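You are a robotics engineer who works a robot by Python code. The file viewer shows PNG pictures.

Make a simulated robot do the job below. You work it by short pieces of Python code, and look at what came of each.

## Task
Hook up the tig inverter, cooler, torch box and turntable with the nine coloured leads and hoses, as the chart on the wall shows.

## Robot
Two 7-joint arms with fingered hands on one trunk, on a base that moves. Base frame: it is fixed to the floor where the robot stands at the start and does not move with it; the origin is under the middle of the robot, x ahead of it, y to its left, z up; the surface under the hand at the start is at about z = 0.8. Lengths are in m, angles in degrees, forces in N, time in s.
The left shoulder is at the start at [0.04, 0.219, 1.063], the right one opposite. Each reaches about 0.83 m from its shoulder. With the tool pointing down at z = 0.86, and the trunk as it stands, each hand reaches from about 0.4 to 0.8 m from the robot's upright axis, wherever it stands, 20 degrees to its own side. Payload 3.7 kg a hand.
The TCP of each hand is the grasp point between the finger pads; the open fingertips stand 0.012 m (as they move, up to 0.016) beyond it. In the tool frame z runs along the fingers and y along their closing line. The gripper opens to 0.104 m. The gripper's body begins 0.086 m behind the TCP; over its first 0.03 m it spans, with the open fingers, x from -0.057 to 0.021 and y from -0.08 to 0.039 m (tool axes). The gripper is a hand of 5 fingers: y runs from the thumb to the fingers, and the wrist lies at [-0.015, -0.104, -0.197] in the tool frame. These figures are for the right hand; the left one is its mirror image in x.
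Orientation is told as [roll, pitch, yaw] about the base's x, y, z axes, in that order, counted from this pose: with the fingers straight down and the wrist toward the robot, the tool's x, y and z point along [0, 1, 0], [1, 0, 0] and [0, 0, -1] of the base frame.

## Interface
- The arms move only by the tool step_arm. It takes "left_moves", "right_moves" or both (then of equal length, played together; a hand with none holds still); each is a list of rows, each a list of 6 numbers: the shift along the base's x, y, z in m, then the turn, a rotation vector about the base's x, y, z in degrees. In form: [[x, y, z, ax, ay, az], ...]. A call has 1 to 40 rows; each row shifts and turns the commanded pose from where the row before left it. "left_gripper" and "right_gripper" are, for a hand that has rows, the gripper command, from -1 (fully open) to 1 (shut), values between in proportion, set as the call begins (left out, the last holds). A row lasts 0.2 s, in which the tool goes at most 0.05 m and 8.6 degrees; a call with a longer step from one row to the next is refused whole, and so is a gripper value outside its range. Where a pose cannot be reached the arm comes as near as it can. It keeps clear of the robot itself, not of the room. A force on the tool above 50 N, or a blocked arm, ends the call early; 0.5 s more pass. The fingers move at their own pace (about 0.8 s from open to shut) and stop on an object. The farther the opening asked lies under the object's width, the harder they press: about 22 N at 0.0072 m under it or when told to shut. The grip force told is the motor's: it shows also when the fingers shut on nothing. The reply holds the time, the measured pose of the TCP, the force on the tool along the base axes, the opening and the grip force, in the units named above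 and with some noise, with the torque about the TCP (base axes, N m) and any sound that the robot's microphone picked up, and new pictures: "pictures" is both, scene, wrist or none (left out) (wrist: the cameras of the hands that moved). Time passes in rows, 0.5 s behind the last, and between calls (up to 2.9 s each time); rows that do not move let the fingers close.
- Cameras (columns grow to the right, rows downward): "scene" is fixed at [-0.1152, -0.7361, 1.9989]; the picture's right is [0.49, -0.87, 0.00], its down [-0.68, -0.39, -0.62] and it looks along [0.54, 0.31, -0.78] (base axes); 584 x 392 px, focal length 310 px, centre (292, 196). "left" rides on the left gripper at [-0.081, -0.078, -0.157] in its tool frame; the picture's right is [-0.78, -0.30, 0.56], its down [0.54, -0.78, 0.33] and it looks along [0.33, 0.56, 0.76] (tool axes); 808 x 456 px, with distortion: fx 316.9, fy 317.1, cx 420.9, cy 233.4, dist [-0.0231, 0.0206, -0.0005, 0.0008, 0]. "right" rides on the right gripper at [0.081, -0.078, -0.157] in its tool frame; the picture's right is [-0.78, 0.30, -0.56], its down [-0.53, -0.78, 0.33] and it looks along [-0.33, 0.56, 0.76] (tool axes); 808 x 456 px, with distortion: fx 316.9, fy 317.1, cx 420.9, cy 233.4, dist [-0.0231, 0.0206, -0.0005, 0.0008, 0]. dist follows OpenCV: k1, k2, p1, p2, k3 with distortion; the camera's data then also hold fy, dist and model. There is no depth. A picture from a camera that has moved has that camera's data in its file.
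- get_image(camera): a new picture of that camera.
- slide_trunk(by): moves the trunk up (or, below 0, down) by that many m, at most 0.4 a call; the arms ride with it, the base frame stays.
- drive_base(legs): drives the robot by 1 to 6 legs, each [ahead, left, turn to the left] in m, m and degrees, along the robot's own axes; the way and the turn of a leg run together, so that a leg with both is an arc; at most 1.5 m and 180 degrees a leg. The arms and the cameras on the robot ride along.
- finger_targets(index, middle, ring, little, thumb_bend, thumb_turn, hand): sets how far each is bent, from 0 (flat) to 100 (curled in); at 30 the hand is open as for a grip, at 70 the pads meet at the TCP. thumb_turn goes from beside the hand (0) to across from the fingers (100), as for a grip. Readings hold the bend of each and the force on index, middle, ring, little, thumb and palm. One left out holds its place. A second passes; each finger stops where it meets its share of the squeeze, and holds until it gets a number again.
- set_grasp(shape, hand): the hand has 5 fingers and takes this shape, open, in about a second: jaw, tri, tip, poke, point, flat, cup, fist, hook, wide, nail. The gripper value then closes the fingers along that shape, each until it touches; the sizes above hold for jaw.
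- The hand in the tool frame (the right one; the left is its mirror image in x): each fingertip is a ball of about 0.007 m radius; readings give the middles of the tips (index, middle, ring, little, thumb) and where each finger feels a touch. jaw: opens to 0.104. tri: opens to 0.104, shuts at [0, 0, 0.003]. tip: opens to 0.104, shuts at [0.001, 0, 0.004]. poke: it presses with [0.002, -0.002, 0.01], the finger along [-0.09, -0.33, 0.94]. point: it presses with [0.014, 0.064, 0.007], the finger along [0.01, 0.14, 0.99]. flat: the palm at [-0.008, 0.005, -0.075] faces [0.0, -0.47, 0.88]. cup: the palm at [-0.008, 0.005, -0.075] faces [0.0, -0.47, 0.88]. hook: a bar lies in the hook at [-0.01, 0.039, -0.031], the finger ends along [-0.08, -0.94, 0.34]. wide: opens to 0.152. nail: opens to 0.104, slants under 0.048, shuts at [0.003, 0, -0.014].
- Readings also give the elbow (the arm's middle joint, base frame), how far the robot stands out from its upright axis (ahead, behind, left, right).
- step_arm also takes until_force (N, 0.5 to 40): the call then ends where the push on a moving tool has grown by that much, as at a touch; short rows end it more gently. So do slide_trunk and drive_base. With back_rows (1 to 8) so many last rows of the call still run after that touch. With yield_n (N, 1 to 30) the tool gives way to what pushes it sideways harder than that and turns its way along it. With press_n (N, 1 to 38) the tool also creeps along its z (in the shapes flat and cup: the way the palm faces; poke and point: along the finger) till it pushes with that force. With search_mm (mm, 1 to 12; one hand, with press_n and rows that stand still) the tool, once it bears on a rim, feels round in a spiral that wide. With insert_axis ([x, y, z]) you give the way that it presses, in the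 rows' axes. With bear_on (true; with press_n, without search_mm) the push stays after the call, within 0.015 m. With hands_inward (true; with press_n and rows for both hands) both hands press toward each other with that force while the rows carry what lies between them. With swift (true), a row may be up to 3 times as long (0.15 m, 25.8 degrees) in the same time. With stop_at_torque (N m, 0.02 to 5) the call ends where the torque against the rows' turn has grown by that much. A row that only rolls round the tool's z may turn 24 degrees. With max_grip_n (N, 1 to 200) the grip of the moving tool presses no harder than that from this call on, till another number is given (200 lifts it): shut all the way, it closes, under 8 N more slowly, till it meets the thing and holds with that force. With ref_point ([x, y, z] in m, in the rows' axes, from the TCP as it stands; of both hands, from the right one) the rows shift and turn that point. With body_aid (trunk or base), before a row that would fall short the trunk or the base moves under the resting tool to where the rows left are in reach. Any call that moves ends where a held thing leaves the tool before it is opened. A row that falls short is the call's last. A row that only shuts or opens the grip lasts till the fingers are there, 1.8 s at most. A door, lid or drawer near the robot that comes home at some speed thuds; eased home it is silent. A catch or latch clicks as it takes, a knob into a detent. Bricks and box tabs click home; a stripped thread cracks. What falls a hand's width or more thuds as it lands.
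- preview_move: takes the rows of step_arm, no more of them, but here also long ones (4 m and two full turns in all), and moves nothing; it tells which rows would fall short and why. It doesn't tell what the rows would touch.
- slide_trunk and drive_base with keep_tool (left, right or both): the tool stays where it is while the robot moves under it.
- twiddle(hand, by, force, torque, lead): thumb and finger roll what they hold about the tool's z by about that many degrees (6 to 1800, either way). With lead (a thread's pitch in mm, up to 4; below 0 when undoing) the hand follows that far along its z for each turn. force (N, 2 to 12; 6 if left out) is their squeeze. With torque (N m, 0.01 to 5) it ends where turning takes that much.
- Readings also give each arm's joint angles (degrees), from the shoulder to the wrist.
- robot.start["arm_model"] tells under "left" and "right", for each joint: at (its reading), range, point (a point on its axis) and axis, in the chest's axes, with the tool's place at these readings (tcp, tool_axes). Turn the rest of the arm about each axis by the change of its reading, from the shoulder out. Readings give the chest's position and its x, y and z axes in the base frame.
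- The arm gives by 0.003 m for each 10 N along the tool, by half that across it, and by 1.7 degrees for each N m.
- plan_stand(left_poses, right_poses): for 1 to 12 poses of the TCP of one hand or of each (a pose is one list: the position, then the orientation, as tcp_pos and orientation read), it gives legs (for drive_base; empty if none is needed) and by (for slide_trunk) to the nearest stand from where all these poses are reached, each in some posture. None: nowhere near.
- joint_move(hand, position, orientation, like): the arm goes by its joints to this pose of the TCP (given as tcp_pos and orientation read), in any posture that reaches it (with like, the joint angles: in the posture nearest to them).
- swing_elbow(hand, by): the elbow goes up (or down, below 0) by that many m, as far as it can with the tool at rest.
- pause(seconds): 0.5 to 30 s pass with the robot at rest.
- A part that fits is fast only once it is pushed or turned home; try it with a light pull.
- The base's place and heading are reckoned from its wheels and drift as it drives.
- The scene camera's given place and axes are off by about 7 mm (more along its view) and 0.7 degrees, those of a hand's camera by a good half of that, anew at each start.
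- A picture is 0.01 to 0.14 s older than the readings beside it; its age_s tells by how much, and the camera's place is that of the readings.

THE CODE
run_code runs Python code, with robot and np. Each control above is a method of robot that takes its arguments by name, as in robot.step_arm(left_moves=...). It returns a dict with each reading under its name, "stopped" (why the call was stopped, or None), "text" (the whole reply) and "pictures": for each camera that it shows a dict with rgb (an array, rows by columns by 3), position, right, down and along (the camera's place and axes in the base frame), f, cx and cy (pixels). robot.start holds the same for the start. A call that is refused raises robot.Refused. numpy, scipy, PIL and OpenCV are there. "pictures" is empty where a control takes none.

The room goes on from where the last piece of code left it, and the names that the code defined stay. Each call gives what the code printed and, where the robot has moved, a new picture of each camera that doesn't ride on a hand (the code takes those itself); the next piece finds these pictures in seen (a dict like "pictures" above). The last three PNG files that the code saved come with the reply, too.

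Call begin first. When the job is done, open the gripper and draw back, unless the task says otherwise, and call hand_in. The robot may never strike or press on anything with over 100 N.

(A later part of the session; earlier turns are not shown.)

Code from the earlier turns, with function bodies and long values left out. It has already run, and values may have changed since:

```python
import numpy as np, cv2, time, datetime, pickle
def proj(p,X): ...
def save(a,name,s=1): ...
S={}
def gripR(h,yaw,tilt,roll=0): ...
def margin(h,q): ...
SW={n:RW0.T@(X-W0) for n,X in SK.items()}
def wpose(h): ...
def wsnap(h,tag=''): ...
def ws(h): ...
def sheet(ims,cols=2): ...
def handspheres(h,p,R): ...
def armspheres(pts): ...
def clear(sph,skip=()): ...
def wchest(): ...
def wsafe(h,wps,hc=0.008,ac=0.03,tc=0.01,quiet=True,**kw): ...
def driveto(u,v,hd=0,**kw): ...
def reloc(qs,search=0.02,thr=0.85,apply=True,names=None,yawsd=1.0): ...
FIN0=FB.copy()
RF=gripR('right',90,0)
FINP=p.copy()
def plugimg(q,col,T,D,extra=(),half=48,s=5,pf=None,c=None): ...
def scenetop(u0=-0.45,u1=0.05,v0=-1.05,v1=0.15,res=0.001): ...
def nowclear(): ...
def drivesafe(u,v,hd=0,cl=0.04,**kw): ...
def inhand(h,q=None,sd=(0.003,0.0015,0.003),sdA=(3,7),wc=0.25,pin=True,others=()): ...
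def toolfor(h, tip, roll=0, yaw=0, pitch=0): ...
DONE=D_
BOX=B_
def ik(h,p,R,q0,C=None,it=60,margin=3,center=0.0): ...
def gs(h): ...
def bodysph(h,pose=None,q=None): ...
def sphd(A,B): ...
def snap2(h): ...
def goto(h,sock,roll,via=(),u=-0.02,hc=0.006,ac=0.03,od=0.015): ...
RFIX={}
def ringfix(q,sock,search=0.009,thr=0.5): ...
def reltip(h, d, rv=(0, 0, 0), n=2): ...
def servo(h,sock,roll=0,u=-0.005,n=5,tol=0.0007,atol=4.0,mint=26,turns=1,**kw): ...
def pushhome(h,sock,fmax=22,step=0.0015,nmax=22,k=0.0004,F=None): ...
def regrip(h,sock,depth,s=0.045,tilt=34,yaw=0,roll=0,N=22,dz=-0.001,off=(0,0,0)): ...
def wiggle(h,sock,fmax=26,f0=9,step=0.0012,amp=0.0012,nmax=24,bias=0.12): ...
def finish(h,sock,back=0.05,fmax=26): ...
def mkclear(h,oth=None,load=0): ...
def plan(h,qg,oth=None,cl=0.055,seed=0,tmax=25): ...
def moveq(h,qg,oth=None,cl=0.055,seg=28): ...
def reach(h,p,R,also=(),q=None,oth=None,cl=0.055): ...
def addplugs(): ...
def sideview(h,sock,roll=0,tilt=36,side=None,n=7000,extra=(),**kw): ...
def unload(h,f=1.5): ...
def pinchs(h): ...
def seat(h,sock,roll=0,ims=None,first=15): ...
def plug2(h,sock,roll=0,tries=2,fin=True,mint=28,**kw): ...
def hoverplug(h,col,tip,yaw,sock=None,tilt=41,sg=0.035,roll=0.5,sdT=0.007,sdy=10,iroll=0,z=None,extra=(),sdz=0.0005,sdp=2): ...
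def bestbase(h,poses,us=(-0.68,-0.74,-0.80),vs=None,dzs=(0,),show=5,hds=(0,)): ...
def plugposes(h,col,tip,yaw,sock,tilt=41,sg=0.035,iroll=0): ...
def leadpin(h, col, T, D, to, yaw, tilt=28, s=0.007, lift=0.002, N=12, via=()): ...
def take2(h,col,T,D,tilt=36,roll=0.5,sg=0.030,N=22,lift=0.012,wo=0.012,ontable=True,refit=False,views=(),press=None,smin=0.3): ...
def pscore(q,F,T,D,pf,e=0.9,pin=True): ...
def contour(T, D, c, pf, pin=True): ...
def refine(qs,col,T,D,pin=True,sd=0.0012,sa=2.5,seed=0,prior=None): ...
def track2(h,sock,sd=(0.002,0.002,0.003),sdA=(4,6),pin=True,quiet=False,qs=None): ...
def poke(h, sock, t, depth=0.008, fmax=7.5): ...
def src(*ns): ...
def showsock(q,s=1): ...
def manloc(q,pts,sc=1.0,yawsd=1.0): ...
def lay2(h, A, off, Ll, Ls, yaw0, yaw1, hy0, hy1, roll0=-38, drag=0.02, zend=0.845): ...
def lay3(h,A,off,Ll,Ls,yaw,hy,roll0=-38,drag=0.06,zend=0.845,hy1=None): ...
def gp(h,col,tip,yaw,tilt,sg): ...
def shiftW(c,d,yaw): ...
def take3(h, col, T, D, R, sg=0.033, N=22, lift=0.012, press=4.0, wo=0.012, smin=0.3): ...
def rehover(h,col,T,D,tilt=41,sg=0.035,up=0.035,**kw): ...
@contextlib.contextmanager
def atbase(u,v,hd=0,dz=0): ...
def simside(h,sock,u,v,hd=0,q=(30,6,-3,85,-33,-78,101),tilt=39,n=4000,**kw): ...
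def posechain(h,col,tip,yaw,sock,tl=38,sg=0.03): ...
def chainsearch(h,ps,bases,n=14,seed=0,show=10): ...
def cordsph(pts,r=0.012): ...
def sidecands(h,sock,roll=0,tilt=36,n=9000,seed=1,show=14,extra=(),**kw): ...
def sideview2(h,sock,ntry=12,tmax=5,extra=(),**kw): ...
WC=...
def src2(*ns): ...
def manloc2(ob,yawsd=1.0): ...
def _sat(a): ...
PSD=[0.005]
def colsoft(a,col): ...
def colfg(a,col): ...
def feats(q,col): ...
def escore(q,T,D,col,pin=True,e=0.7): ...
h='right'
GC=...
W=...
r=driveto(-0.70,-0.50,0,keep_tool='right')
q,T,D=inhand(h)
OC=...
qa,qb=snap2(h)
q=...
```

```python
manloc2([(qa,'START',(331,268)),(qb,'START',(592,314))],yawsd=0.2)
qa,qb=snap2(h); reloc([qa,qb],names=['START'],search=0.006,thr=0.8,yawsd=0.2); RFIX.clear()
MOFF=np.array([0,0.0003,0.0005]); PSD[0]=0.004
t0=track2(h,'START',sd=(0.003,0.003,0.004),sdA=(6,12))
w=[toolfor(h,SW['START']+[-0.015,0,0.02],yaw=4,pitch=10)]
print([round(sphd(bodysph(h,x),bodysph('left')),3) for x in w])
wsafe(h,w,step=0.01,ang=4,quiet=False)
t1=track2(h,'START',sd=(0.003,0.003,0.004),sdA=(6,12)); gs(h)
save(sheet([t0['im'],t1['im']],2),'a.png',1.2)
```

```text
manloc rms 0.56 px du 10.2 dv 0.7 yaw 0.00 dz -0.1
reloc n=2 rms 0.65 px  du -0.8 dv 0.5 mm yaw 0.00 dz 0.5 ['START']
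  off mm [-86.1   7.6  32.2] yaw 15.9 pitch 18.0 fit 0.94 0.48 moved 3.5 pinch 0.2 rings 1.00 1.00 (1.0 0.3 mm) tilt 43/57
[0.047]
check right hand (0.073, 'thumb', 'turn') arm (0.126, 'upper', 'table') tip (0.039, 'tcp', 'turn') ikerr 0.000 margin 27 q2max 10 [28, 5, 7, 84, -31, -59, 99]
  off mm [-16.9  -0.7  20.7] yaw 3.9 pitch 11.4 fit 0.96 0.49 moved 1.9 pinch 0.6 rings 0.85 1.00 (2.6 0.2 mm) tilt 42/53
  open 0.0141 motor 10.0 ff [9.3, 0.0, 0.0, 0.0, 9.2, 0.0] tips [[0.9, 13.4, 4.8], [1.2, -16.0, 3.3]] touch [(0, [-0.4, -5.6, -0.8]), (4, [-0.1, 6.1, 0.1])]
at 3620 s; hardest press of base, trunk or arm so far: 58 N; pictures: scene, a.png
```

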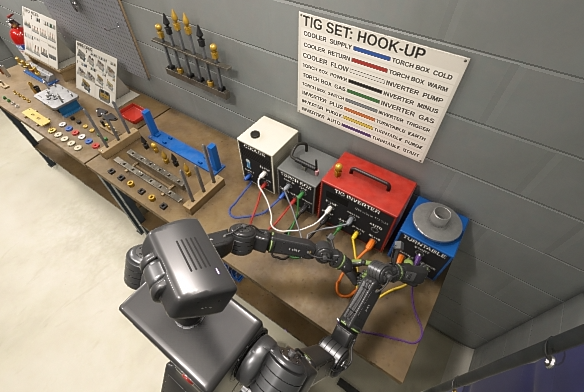

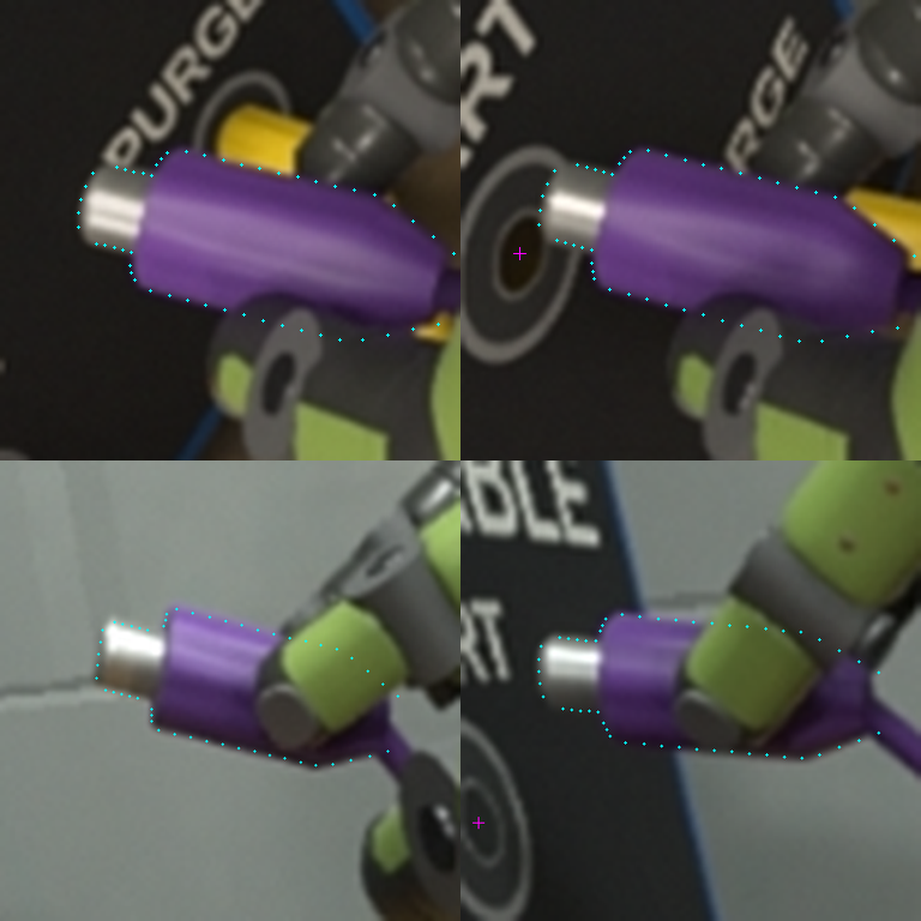

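```python
t=goto(h,'START',0,u=-0.016,od=0.01)
ok=plug2(h,'START',0,mint=30,turns=2,n=6,atol=3); print(ok)
```

```text
end posture [41, 9, -4, 67, -29, -70, 104] err 0.000 margin 31 clear (0.039, 'thumb', 'turn') (0.124, 'fore', 'inv') other 0.047
  off mm [-17.7  -0.1   1.6] yaw -0.4 pitch -0.0 fit 0.87 0.44 moved 2.0 pinch 0.7 rings 1.00 1.00 (1.5 0.3 mm) tilt 41/41
   end clearance (0.037, 'thumb', 'turn')
  off mm [-17.6  -0.2   1.5] yaw -0.3 pitch 0.2 fit 0.90 0.46 moved 0.1 pinch 0.6 rings 1.00 1.00 (1.6 0.4 mm) tilt 41/41
  off mm [-5.   0.9  0.5] yaw 0.9 pitch -0.4 fit 0.82 0.41 moved 1.9 pinch 1.7 rings 0.89 0.87 (1.6 0.2 mm) tilt 42/41
  off mm [-5.1 -0.5  0. ] yaw -0.1 pitch -0.1 fit 0.81 0.40 moved 1.6 pinch 0.9 rings 0.90 0.87 (1.2 0.3 mm) tilt 42/41
  off mm [5.3 0.  0.2] yaw 1.5 pitch -0.1 fit 0.82 0.35 moved 2.4 pinch 0.1 rings 0.77 0.77 (1.2 0.5 mm) tilt 41/41
   poke -1.0:-0.2 0.5:-0.4 2.0:-0.8 3.5:-2.2 5.0:-2.7 6.5:-3.6 8.0:-5.9 9.5:-7.9 lever [-0.1 -0. ] lat [0. 0.]
push 6.8:[-10, 1, 0] 9.5:[-7, 0, 0]heard: snap lat mm [0.8 0.2]
pull (u mm, N) [(7.8, -1.0), (7.4, 1.2), (7.4, 4.1)]
DONE 17 START
True
at 3644 s; hardest press of base, trunk or arm so far: 58 N; pictures: scene, a.png
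```

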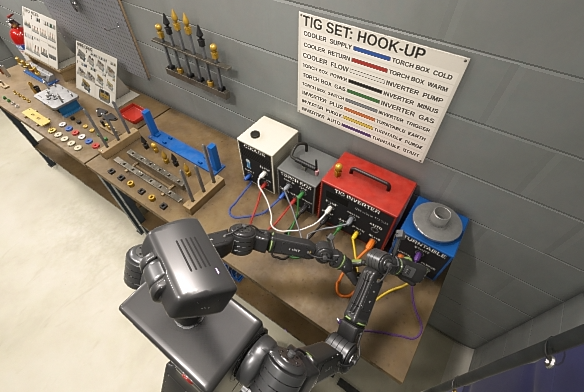

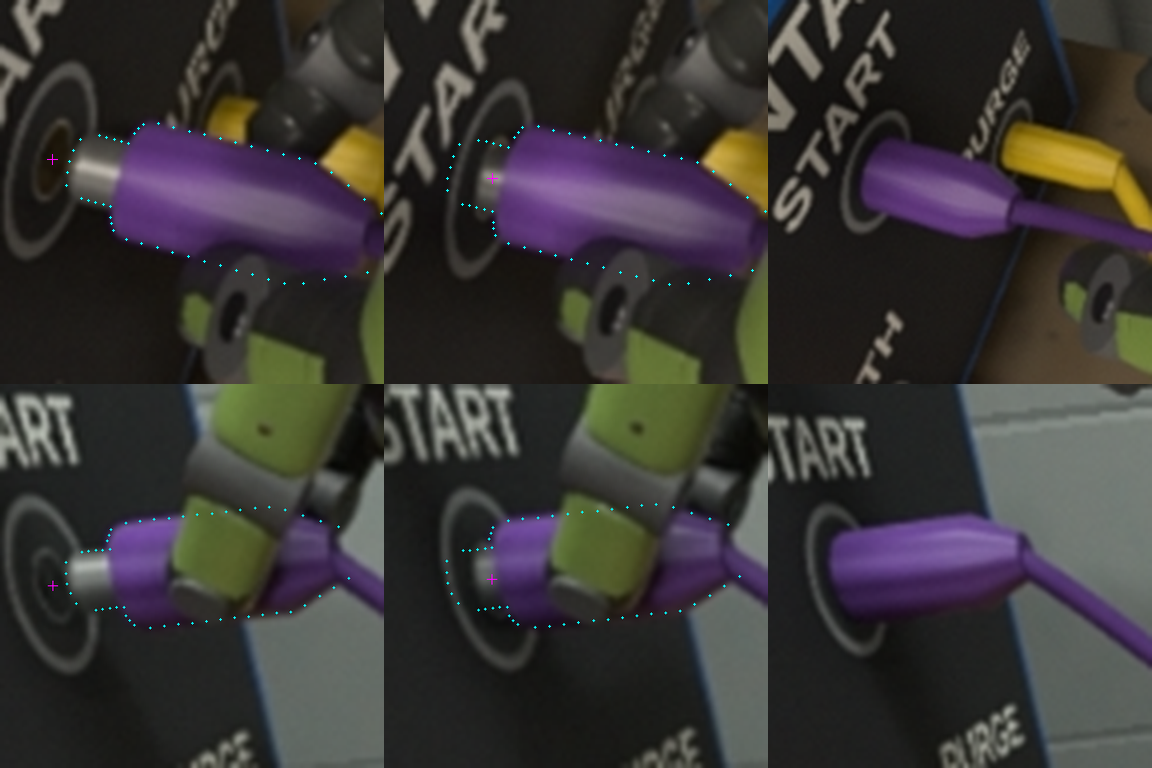

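```python
p,R=wpose('right'); wsafe('right',[(p+[-0.04,-0.02,0.05],R)],step=0.02,quiet=False)
p,R=wpose('left'); wsafe('left',[(p+[-0.03,0.04,0.05],R)],step=0.02,quiet=False)
moveq('left',[20,22,-21,120,-10,-10,25],bodysph('right')+WC+GC+OC,cl=0.045)
p,R=wpose('right'); wsafe('right',[(p+[-0.07,0.08,0.03],R)],step=0.025,quiet=False)
drivesafe(-0.80,-0.33,0)
save(scenetop(u0=-0.5,u1=0.05,v0=-1.15,v1=-0.4,res=0.0008),'b.png'); q=wsnap('right'); save(q['rgb'],'a.png',1.3)
```

```text
check right hand (0.094, 'curl', 'p_START') arm (0.137, 'upper', 'table') tip (0.05, 'tcp', 'p_START') ikerr 0.000 margin 21 q2max 18 [31, 18, -3, 102, -19, -93, 94]
check left hand (0.078, 'knuck', 'table') arm (0.158, 'fore', 'table') tip (0.118, 'tcp', 'table') ikerr 0.000 margin 17 q2max 3 [68, 4, -94, 73, -115, 19, 26]
   way [[54, 12, -62, 86, -71, 19, 11], [41, 19, -35, 100, -26, 16, 3], [20, 22, -21, 120, -10, -10, 25]]
left w [-0.1634 -0.4099  1.1985] F [-0.4  0.   1.1] T [0.03, 0.0, -0.03] open 0.0305 ff [0.1, 0.0, 0.0, 0.0, 0.1, 0.0] q [21, 24, -23, 120, -22, -12, 38] elb [-0.544 -0.16   0.963]
check right hand (0.153, 'curl', 'p_START') arm (0.133, 'upper', 'table') tip (0.11, 'tcp', 'p_START') ikerr 0.000 margin 4 q2max 17 [28, 14, -11, 121, -27, -111, 94]
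drive clearance (0.139, 'right upper', 'table')
base [-0.796 -0.325  0.155]
at 3660 s; hardest press of base, trunk or arm so far: 58 N; pictures: scene, b.png, a.png
```

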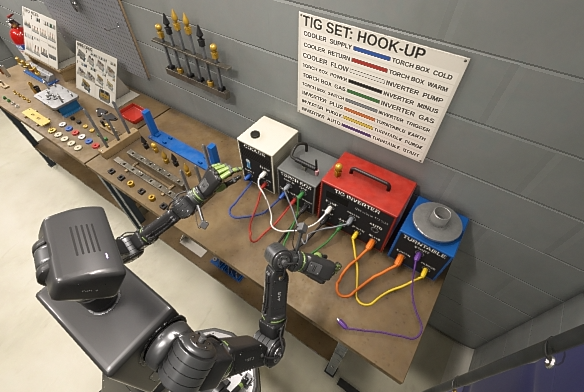

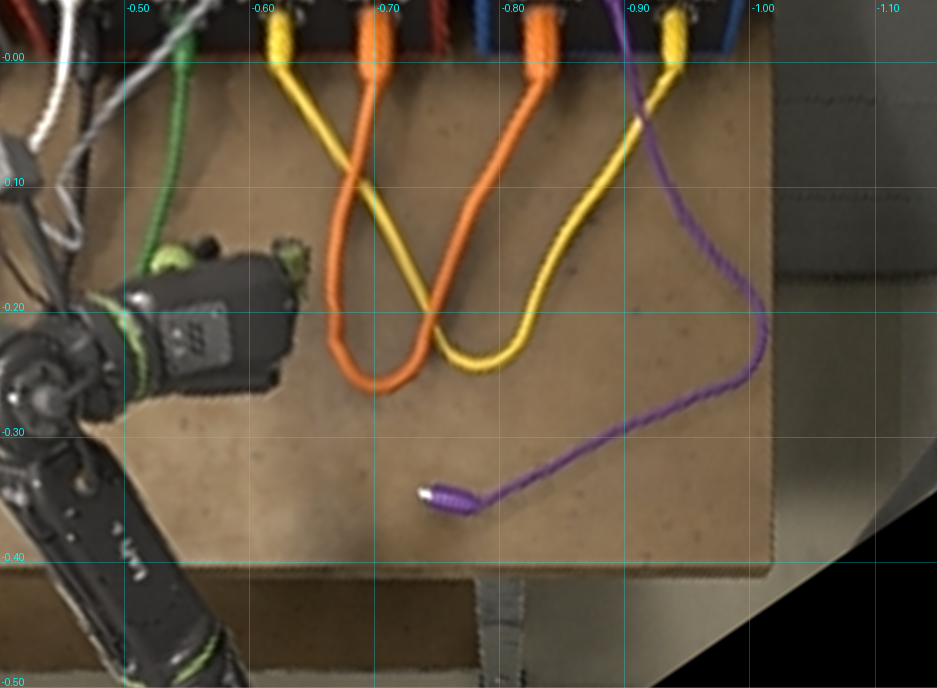

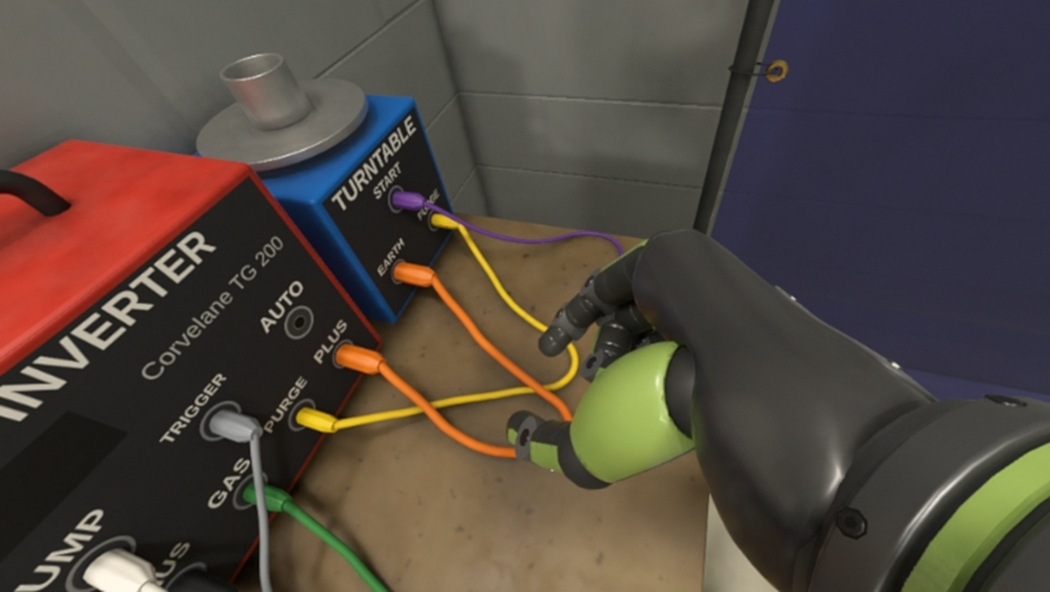

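```python
tip=(-0.340,-0.735); yaw=75
pz=plugposes(h,'purple',tip,yaw,'AUTO',tilt=42,sg=0.032)
out=bestbase(h,pz,us=(-0.68,-0.72,-0.76,-0.80),vs=[-0.26,-0.32,-0.38,-0.44],show=5)
T,D,q=hoverplug(h,'purple',tip,yaw,None,tilt=42,sg=0.032,sdT=0.010,extra=pz[2:3])
T,D,im=rehover(h,'purple',T,D,42,0.032); q=wsnap(h); save(sheet([q['rgb'],im],2),'a.png')
```

```text
57.1 base -0.72 -0.32 dz 0.00 hd 0 margin 29 arm 0.087 trunk 0.061 [-27, 48, 28, 92, 98, -52, -5]
   56.4 base -0.68 -0.26 dz 0.00 hd 0 margin 35 arm 0.086 trunk 0.063 [-24, 43, 40, 82, 97, -67, -15]
   56.0 base -0.72 -0.26 dz 0.00 hd 0 margin 27 arm 0.087 trunk 0.093 [-25, 56, 25, 78, 113, -53, -18]
   52.7 base -0.68 -0.32 dz 0.00 hd 0 margin 25 arm 0.086 trunk 0.034 [-30, 39, 38, 96, 93, -60, -7]
   52.5 base -0.72 -0.38 dz 0.00 hd 0 margin 23 arm 0.087 trunk 0.045 [-38, 59, 18, 103, 102, -30, 4]
   q [-9, 53, 16, 86, 93, -53, 3] margin 55 arm 0.120 other 0.338 trunk 0.107
   way [[10, 33, 3, 103, 33, -67, 49], [-9, 53, 16, 86, 93, -53, 3]]
right w [-0.35   -0.7689  0.9002] F [ 0.6  0.3 -0.2] T [0.01, -0.02, -0.04] open 0.0301 ff [0.0, 0.0, 0.1, 0.0, 0.0, 0.0] q [-9, 53, 15, 86, 94, -53, 4] elb [-0.767 -0.803  1.048]
reloc: too few rings 0
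purple tip [-0.3496 -0.7307  0.8095] yaw 78.4 pitch 0.3 score 0.79
purple tip [-0.349  -0.7295  0.8087] yaw 77.6 pitch -1.2 score 1.10
at 3672 s; hardest press of base, trunk or arm so far: 58 N; pictures: scene, a.png
```

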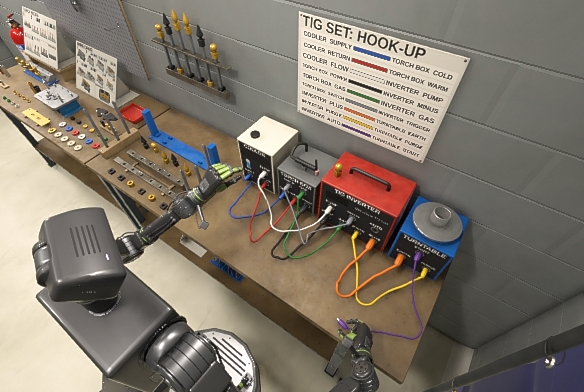

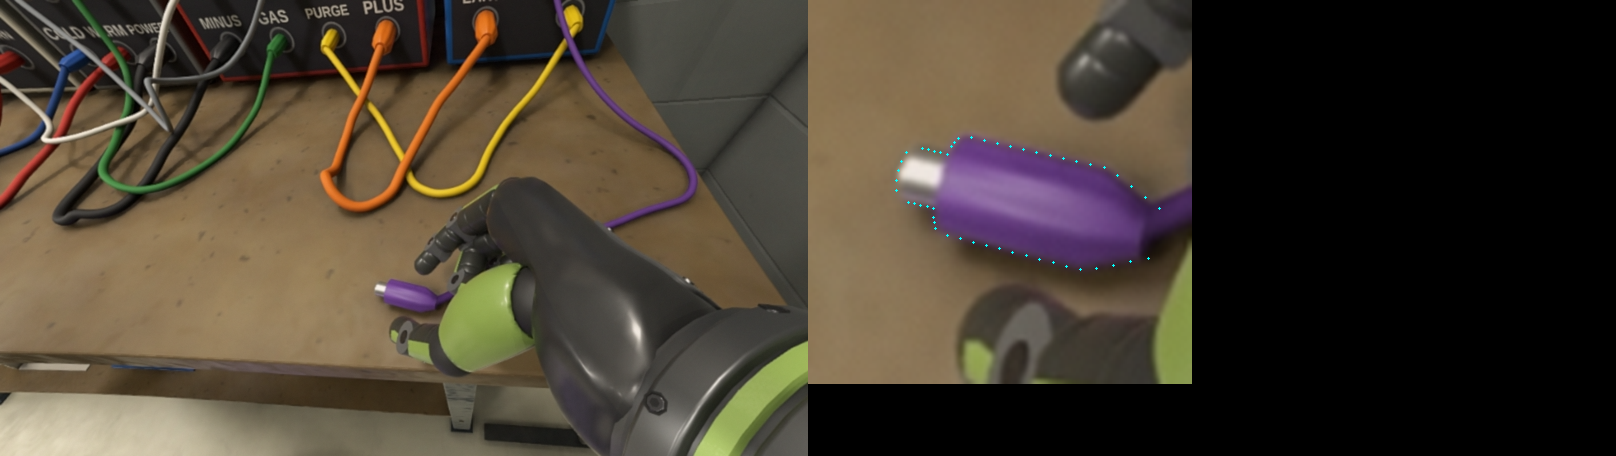

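```python
ok,ims=take2(h,'purple',T,D,tilt=42,sg=0.032,N=22,wo=0.011,press=2.5); print(ok)
save(sheet(ims,2),'b.png')
if ok:
    W=[toolfor(h,[-0.335,-0.68,0.855],yaw=77,pitch=2),toolfor(h,[-0.27,-0.63,0.90],yaw=66,pitch=7),toolfor(h,[-0.19,-0.63,0.94],yaw=48,pitch=10),toolfor(h,[-0.14,-0.655,0.96],yaw=30,pitch=10)]
    print([round(sphd(handspheres(h,*w),GC+WC),3) for w in W])
    wsafe(h,W,step=0.012,ang=4,quiet=False); gs(h); ws(h)
    q,T,D=inhand(h); save(sheet([q['rgb'],plugimg(q,'purple',T,D,half=56,s=4)],2),'a.png')
```

```text
centring -2.4 mm, s off -1.4, fit 1.12
STOPPED: stopped in row 8 (right hand): the force on the tool changed by as much as was asked; the commanded pose now lies on the row's line, as far along as the tool got
touch True tips low [0.8026 0.8354 0.8037]
   pressed 3.3 N [0.9, 0.0, 0.0, 0.0, 2.4, 0.0] [0.8017 0.8032]
  open 0.0156 motor 22.0 ff [19.0, 0.1, 0.0, 0.0, 21.7, 0.0] tips [[2.0, 14.3, 3.2], [1.2, -12.9, 2.1]] touch [(0, [-0.5, -4.0, -0.2]), (4, [-0.4, 3.6, 1.1])]
   gap 27.2 mm F [-0.46, -0.25, 2.69]
  open 0.0169 motor 9.8 ff [8.4, 0.0, 0.0, 0.0, 8.4, 0.0] tips [[1.4, 14.5, 3.3], [0.2, -13.9, 1.8]] touch [(0, [-0.5, -5.3, 0.0]), (4, [0.8, 6.1, 0.2])]
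inhand [0.0245 0.0011 0.0268] tilt 46.7 skew 1.1 moved mm [-1.   1.5  2. ] score 0.91 gaps [14.1 34.6 14.3] s [32.6 84.5 35.1] | world tip [-0.3482 -0.7297  0.8181] yaw 76.6 pitch -4.6
True
[0.303, 0.237, 0.191, 0.17]
check right hand (0.027, 'knuck', 'table') arm (0.126, 'fore', 'screen') tip (0.02, 'tcp', 'table') ikerr 0.000 margin 40 q2max 44 [18, 17, 7, 94, 9, -50, 74]
  open 0.0169 motor 9.8 ff [8.4, 0.0, 0.0, 0.0, 8.4, 0.1] tips [[1.4, 14.5, 3.3], [0.2, -13.9, 1.8]] touch [(0, [-1.8, -4.1, -0.3]), (4, [0.8, 5.1, 0.3])]
right w [-0.1703 -0.6728  0.9531] F [-0.7 -0.1 -0.1] T [0.01, -0.02, 0.01] open 0.0169 ff [8.4, 0.0, 0.0, 0.0, 8.4, 0.1] q [18, 16, 8, 94, 8, -50, 74] elb [-0.649 -0.635  0.95 ]
inhand [0.0237 0.0011 0.0283] tilt 49.3 skew 1.4 moved mm [-0.8  0.1  1.5] score 1.17 gaps [14.2 32.4 14.2] s [33.1 86.6 35.8] | world tip [-0.139  -0.6549  0.9574] yaw 29.4 pitch 7.3
at 3688 s; hardest press of base, trunk or arm so far: 58 N; pictures: scene, b.png, a.png
```

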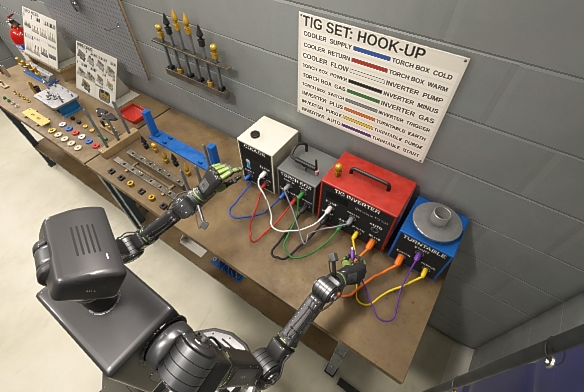

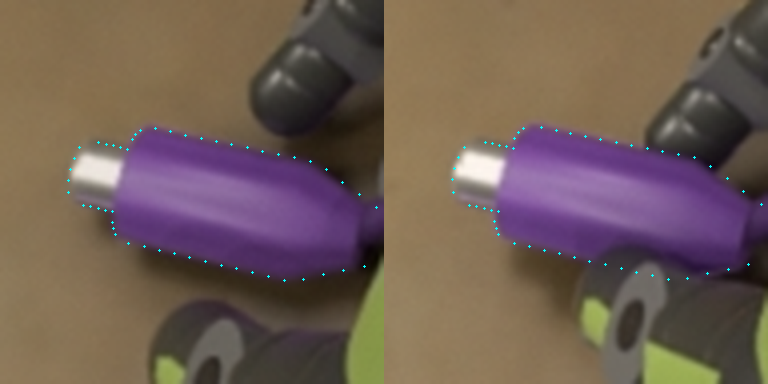

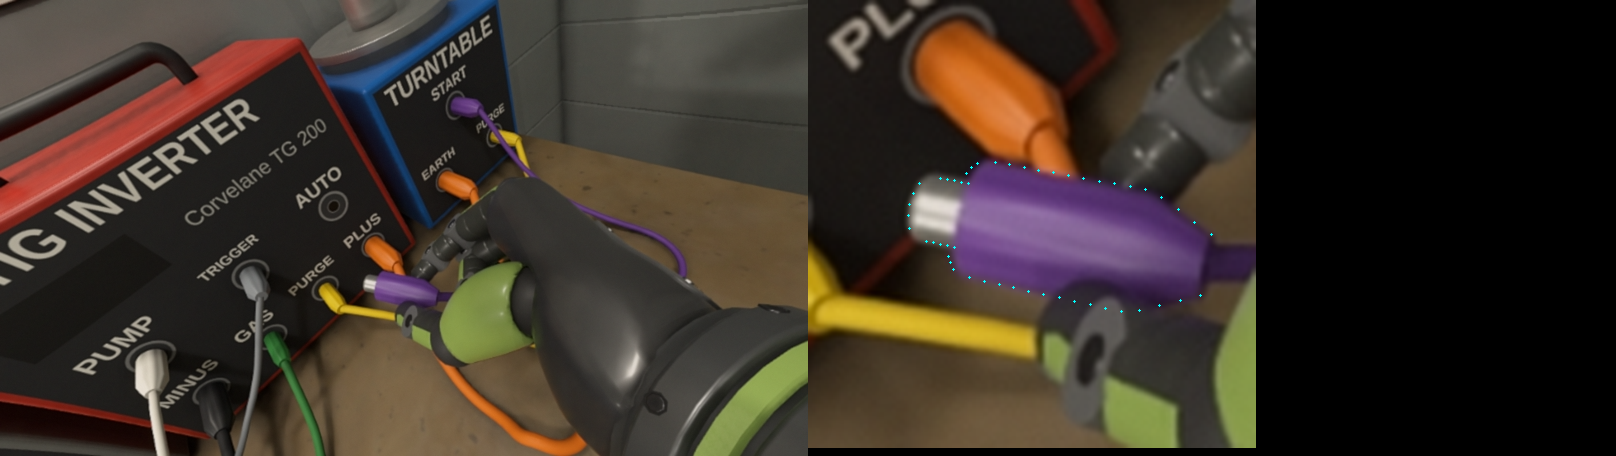

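```python
r=driveto(-0.71,-0.36,0,keep_tool='right'); print(r.get('stopped'),nowclear(),sphd(bodysph('left'),bodysph('right')))
q,T,D=inhand(h)
wsafe(h,[toolfor(h,SW['AUTO']+[-0.08,0.008,0.03],yaw=14,pitch=10)],step=0.012,ang=4,quiet=False)
sideview2(h,'AUTO',tilt=42,az=(14,40),el=(0,32),dist=(0.2,0.40),extra=WC+GC+OC)
qa,qb=snap2(h); save(sheet([qa['rgb'],qb['rgb']],2),'a.png')
for q in (qa,qb): print([(n,proj(q,SW[n]).round(0).tolist()) for n in('AUTO',)])
```

```text
base [-0.714 -0.356  0.055]
None {'left': ((0.158, 'upper', 'table'), (0.196, 'wrist', 'rod3')), 'right': ((0.158, 'fore', 'table'), (0.133, 'knuck', 'table'))} 0.3222286025410031
inhand [0.0245 0.0014 0.0278] tilt 47.9 skew 2.0 moved mm [ 0.8  0.3 -0.5] score 1.16 gaps [14.2 33.5 14.1] s [33.2 86.  36.1] | world tip [-0.1387 -0.6527  0.9575] yaw 29.2 pitch 8.6
check right hand (0.126, 'thumb', 'p_TRIGGER') arm (0.137, 'fore', 'table') tip (0.103, 'tcp', 'p_PLUS') ikerr 0.000 margin 23 q2max 8 [14, 1, 10, 104, -19, -55, 85]
   side 0: d 0.29 el 15 az 22 [675. 166.] cl 0.068 0.133 tcp [-0.18 -0.58  0.92]
   way [[53, -4, -36, 74, 53, -31, 81], [46, -8, -45, 51, 70, -53, 104]]
left w [-0.1746 -0.5787  0.9198] F [ 0.4 -0.4  0.7] T [-0.02, 0.01, 0.0] open 0.0305 ff [0.0, 0.1, 0.0, 0.0, 0.0, 0.1] q [47, -6, -49, 53, 73, -52, 106] elb [-0.437 -0.186  1.027]
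[('AUTO', [327.0, 263.0])]
[('AUTO', [679.0, 147.0])]
at 3704 s; hardest press of base, trunk or arm so far: 58 N; pictures: scene, a.png
```

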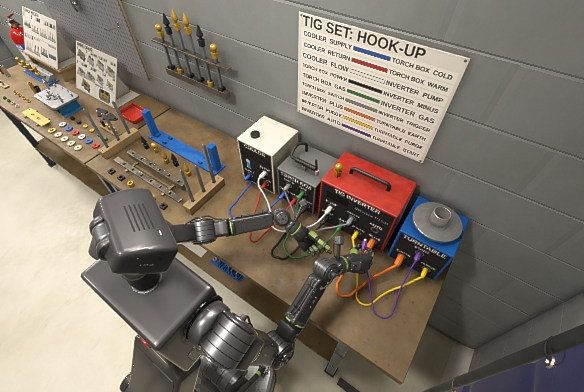

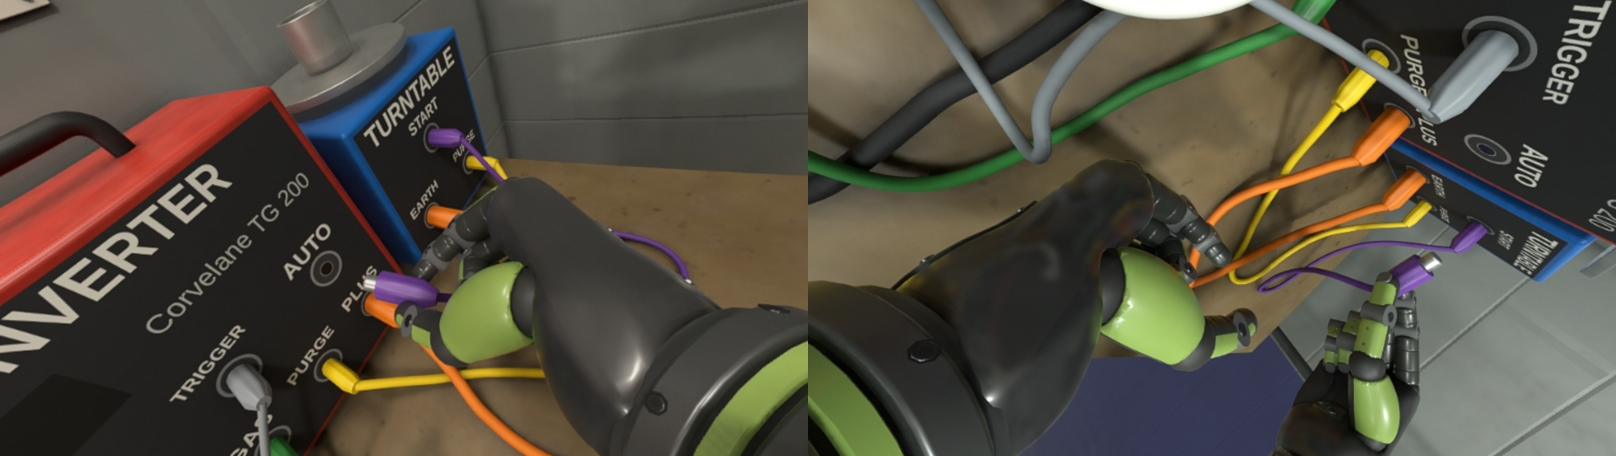

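```python
print(sphd(handspheres('left',*wpose('left')),WC),sphd(handspheres('left',*wpose('left')),GC), qb['position'])
reloc([qa,qb],names=['AUTO'],search=0.01,thr=0.8,yawsd=0.2); RFIX.clear()
t0=track2(h,'AUTO',sd=(0.003,0.003,0.004),sdA=(6,12))
w=[toolfor(h,SW['AUTO']+[-0.015,0,0.02],yaw=4,pitch=10)]
print([round(sphd(bodysph(h,x),bodysph('left')),3) for x in w])
wsafe(h,w,step=0.01,ang=4,quiet=False)
t1=track2(h,'AUTO',sd=(0.003,0.003,0.004),sdA=(6,12)); gs(h)
t=goto(h,'AUTO',0,u=-0.016,od=0.01)
save(sheet([t0['im'],t1['im'],t['im']],3),'a.png',1.1)
```

```text
0.043264008204533064 0.04273073753839379 [-0.1158 -0.4287  1.0138]
reloc n=2 rms 0.94 px  du -4.1 dv 5.5 mm yaw 0.00 dz 1.8 ['AUTO']
  off mm [-76.8   3.4  29.1] yaw 14.5 pitch 12.6 fit 0.90 0.42 moved 2.7 pinch 1.0 rings 1.00 1.00 (1.5 0.2 mm) tilt 45/55
[0.04]
check right hand (0.068, 'thumb', 'p_TRIGGER') arm (0.124, 'upper', 'table') tip (0.041, 'tcp', 'inv') ikerr 0.000 margin 23 q2max 5 [26, 1, 2, 86, -36, -60, 105]
  off mm [-17.5  -0.5  21.1] yaw 6.2 pitch 12.7 fit 1.01 0.50 moved 1.4 pinch 0.6 rings 0.87 1.00 (1.0 0.5 mm) tilt 42/55
  open 0.0168 motor 10.0 ff [8.4, 0.1, 0.0, 0.0, 8.2, 0.0] tips [[1.4, 14.5, 3.3], [0.8, -14.5, 1.5]] touch [(0, [-0.8, -4.4, 0.3]), (4, [0.1, 6.7, 0.8])]
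   end posture [41, 5, -9, 67, -34, -75, 111] err 0.000 margin 27 clear (0.038, 'thumb', 'inv') (0.121, 'fore', 'inv') other 0.043
  off mm [-16.6  -1.6  -0.2] yaw -2.1 pitch -1.8 fit 0.94 0.46 moved 0.4 pinch 1.9 rings 1.00 1.00 (0.9 0.6 mm) tilt 44/42
   end clearance (0.04, 'thumb', 'inv')
at 3709 s; hardest press of base, trunk or arm so far: 58 N; pictures: scene, a.png
```

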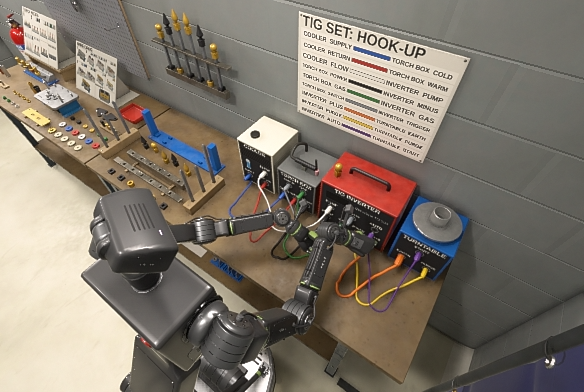

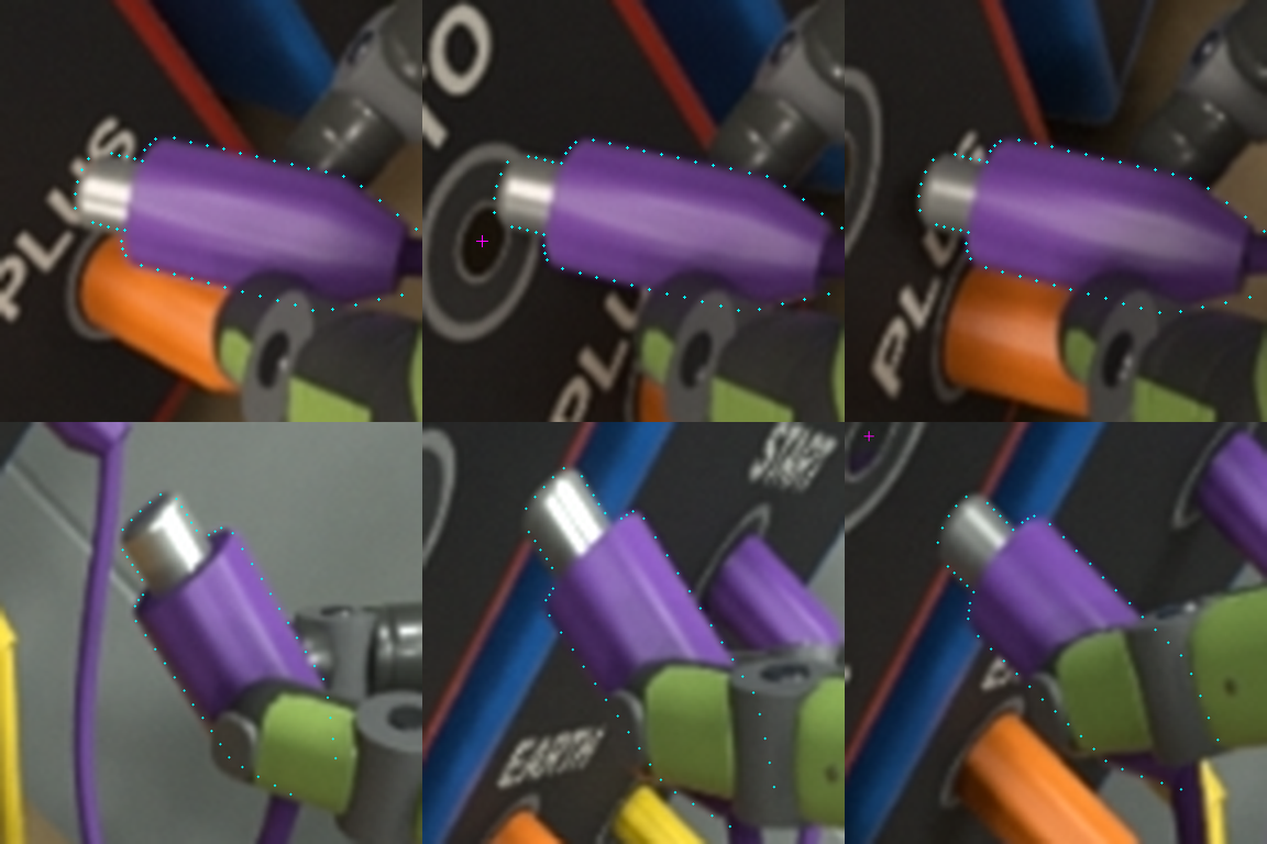

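```python
ok=plug2(h,'AUTO',0,mint=30,turns=2,n=6,atol=3); print(ok, DONE)
```

```text
off mm [-16.6  -1.9  -0.2] yaw -2.4 pitch -1.6 fit 0.92 0.45 moved 0.3 pinch 1.7 rings 1.00 1.00 (1.0 0.6 mm) tilt 44/42
  off mm [-6.   1.7  0.6] yaw -2.0 pitch -1.5 fit 0.84 0.40 moved 0.4 pinch 1.3 rings 0.89 0.90 (1.5 0.8 mm) tilt 44/42
  off mm [-4.7 -0.6 -0.1] yaw -3.1 pitch -1.9 fit 0.82 0.39 moved 1.4 pinch 1.3 rings 0.88 0.88 (0.3 0.6 mm) tilt 44/42
  off mm [-7.2  0.9 -0.8] yaw 2.1 pitch 0.1 fit 0.91 0.44 moved 2.0 pinch 1.9 rings 0.93 0.89 (1.1 0.8 mm) tilt 44/44
  off mm [-4.6 -1.1  0.1] yaw -0.2 pitch 0.8 fit 0.86 0.41 moved 1.8 pinch 1.7 rings 0.88 0.89 (0.4 0.8 mm) tilt 43/44
  off mm [-5.7 -0.  -0.6] yaw 1.3 pitch 0.8 fit 0.89 0.44 moved 1.4 pinch 1.9 rings 0.89 0.92 (1.2 0.8 mm) tilt 44/44
  off mm [5.3 0.2 0.4] yaw 5.0 pitch 1.3 fit 0.88 0.36 moved 2.5 pinch 2.8 rings 0.77 0.78 (1.0 0.8 mm) tilt 43/44
   poke -1.0:0.1 0.5:-1.0 2.0:-2.1 3.5:-3.3 5.0:-3.8 6.5:-4.8 8.0:-7.6 lever [0.8 0.4] lat [-1.9  0. ]
push 5.8:[-9, -1, 0] 7.3:[-6, 0, 0] 7.8:[-8, 1, 0]heard: snap lat mm [0. 0.]
pull (u mm, N) [(7.2, -2.5), (8.5, -1.5), (7.7, 1.0), (7.5, 3.2), (7.0, 6.0)]
DONE 18 AUTO
True {'COLD': 'blue', 'SUPPLY': 'blue', 'TPURGE': 'yellow', 'WARM': 'red', 'RETURN': 'red', 'IPURGE': 'yellow', 'POWER': 'black', 'MINUS': 'black', 'EARTH': 'orange', 'PLUS': 'orange', 'IGAS': 'green', 'TGAS': 'green', 'PUMP': 'white', 'FLOW': 'white', 'TRIGGER': 'grey', 'SWITCH': 'grey', 'START': 'purple', 'AUTO': 'purple'}
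at 3735 s; hardest press of base, trunk or arm so far: 58 N; pictures: scene, a.png
```

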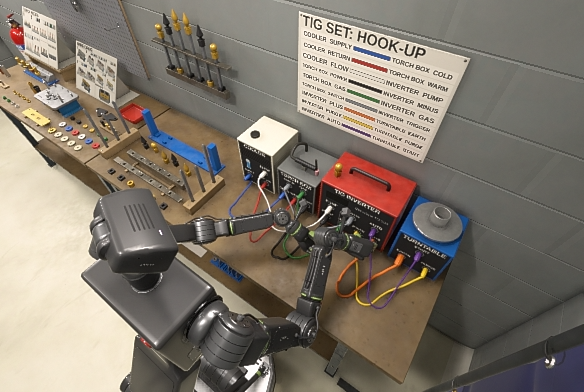

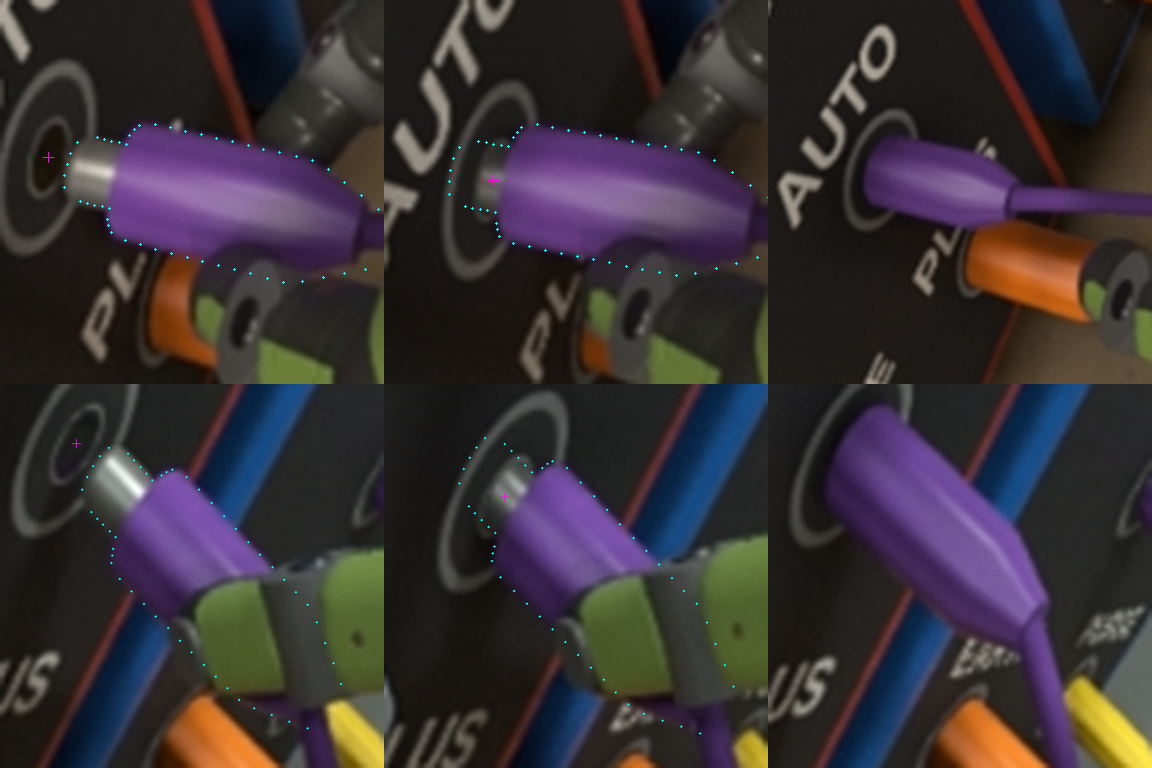

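```python
p,R=wpose('right'); wsafe('right',[(p+[-0.04,-0.03,0.05],R),(p+[-0.10,-0.08,0.09],R)],step=0.02,quiet=False)
p,R=wpose('left'); wsafe('left',[(p+[-0.05,0.0,0.06],R),(p+[-0.09,0.10,0.15],R)],step=0.02,quiet=False)
print(FIN0,FINP,BOX['finial'],RF); ws('left'); ws('right')
ql=wsnap('left'); save(ql['rgb'],'a.png',1.3)
save(scenetop(u0=-0.4,u1=0.05,v0=-0.6,v1=0.0,res=0.0006),'b.png')
```

```text
check right hand (0.097, 'thumb', 'p_AUTO') arm (0.138, 'upper', 'table') tip (0.053, 'tcp', 'p_AUTO') ikerr 0.000 margin 12 q2max 28 [24, 29, -1, 119, -8, -102, 97]
check left hand (0.081, 'knuck', 'table') arm (0.146, 'fore', 'p_TGAS') tip (0.123, 'tcp', 'table') ikerr 0.000 margin 18 q2max 16 [44, 16, -45, 105, 68, -69, 140]
[-0.1502 -0.2899  0.849 ] [ 0.0587 -0.4676  1.1204] [np.float64(0.040674107436199466), np.float64(0.07667410743619947), np.float64(-0.4855678391394175), np.float64(-0.44956783913941745), 1.07, 1.136] [[ 0.  1.  0.]
 [ 1. -0.  0.]
 [ 0.  0. -1.]]
left w [-0.2637 -0.4857  1.066 ] F [ 0.8 -0.3  0. ] T [0.02, 0.02, -0.01] open 0.0305 ff [0.1, 0.0, 0.0, 0.0, 0.1, 0.0] q [49, 20, -52, 105, 72, -63, 143] elb [-0.434 -0.049  1.038]
right w [-0.1839 -0.7695  1.0608] F [0.1 0.4 0.6] T [0.01, -0.01, 0.0] open 0.0271 ff [0.0, 0.1, 0.0, 0.0, 0.1, 0.1] q [25, 29, -1, 119, -8, -102, 98] elb [-0.535 -0.739  0.986]
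at 3740 s; hardest press of base, trunk or arm so far: 58 N; pictures: scene, a.png, b.png
```

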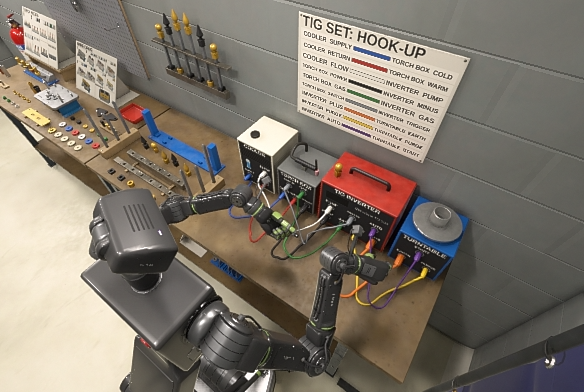

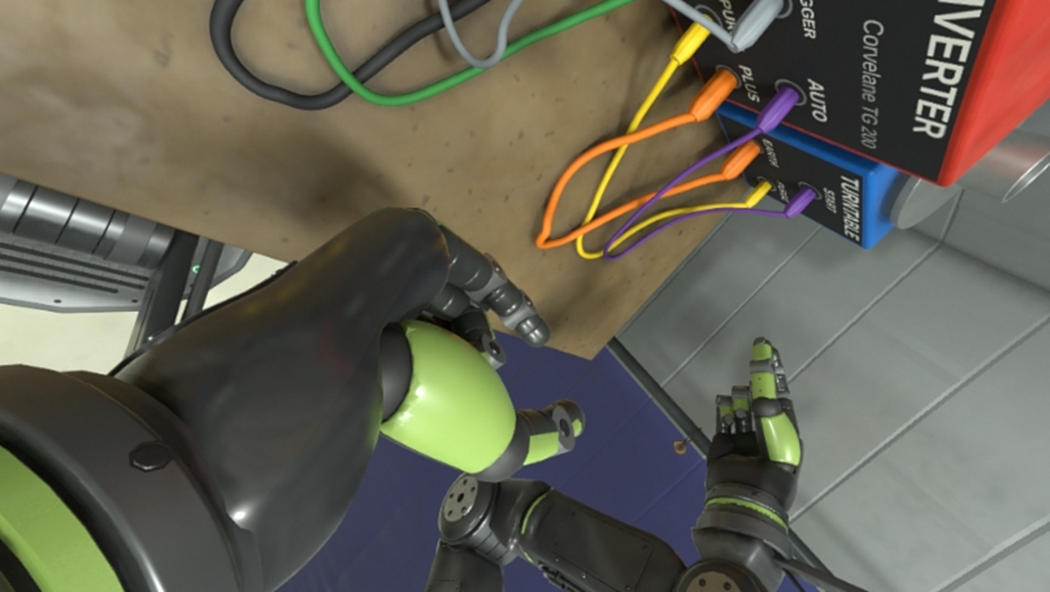

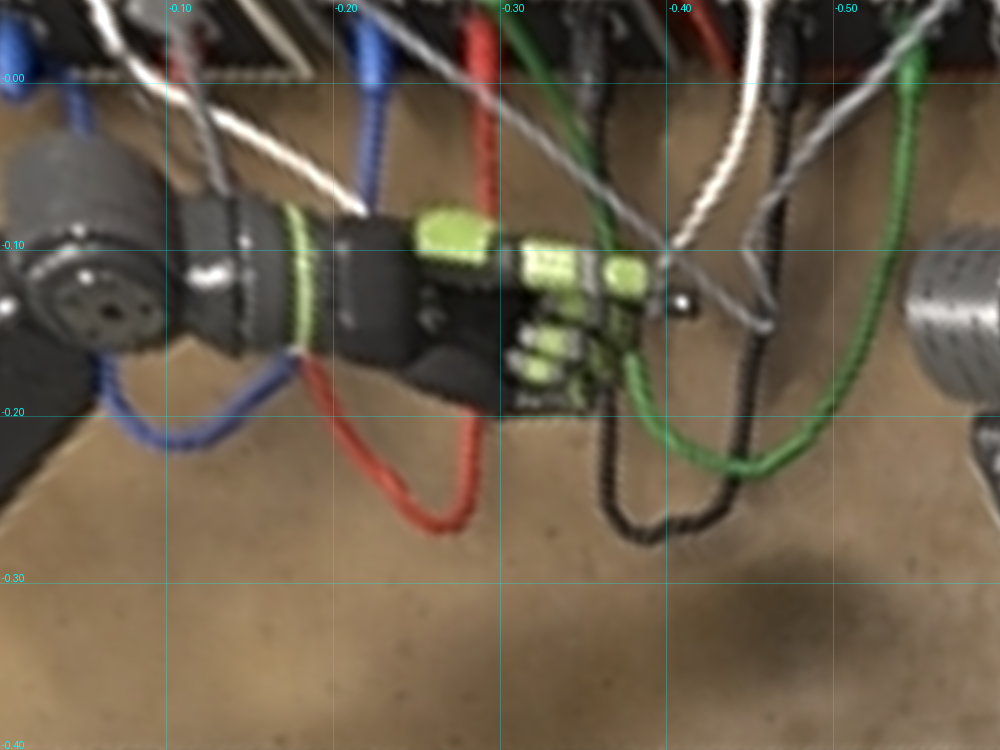

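```python
drivesafe(-0.85,-0.36,0)
moveq('left',[6,14,-22,125,0,-30,45],bodysph('right'))
p,R=wpose('left'); print(p)
X=np.array([-0.15,-0.29,0.85]); PK=np.array([0.0587,-0.4676,1.1204]); fb=BOX.pop('finial')
out=bestbase('right',[(X+[0,0,0.15],RF),(X,RF),(X+[0,-0.1,0.3],RF),(PK+[0,0,0.03],RF),(PK,RF)],us=(-0.665,-0.69),vs=[-0.1,-0.16,-0.22,-0.28],dzs=(0,-0.025),show=6)
BOX['finial']=fb; print(wchest()[0])
```

```text
drive clearance (0.142, 'left upper', 'rod3')
base [-0.855 -0.366  0.455]
   way [[6, 14, -22, 125, 0, -30, 45]]
left w [-0.3508 -0.3122  1.0681] F [-0.1  0.  -0.5] T [-0.01, -0.01, -0.01] open 0.0305 ff [0.0, 0.0, 0.0, 0.1, 0.1, 0.0] q [8, 18, -24, 125, -5, -30, 53] elb [-0.757 -0.056  0.933]
[-0.3508 -0.3122  1.0681]
   43.1 base -0.67 -0.16 dz 0.00 hd 0 margin 15 arm 0.182 trunk 0.130 [59, 36, -58, 111, 37, -92, 58]
   38.7 base -0.67 -0.16 dz -0.03 hd 0 margin 10 arm 0.174 trunk 0.134 [64, 36, -59, 112, 42, -93, 60]
   38.5 base -0.67 -0.22 dz 0.00 hd 0 margin 10 arm 0.175 trunk 0.113 [61, 26, -61, 108, 34, -96, 63]
   38.3 base -0.67 -0.22 dz -0.03 hd 0 margin 10 arm 0.169 trunk 0.122 [66, 27, -63, 108, 38, -97, 64]
   34.5 base -0.67 -0.28 dz -0.03 hd 0 margin 6 arm 0.167 trunk 0.103 [68, 16, -65, 102, 35, -100, 67]
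   34.4 base -0.67 -0.28 dz 0.00 hd 0 margin 6 arm 0.172 trunk 0.094 [63, 16, -64, 102, 30, -98, 65]
[-0.8521 -0.3651  1.2302]
at 3749 s; hardest press of base, trunk or arm so far: 58 N; pictures: scene
```

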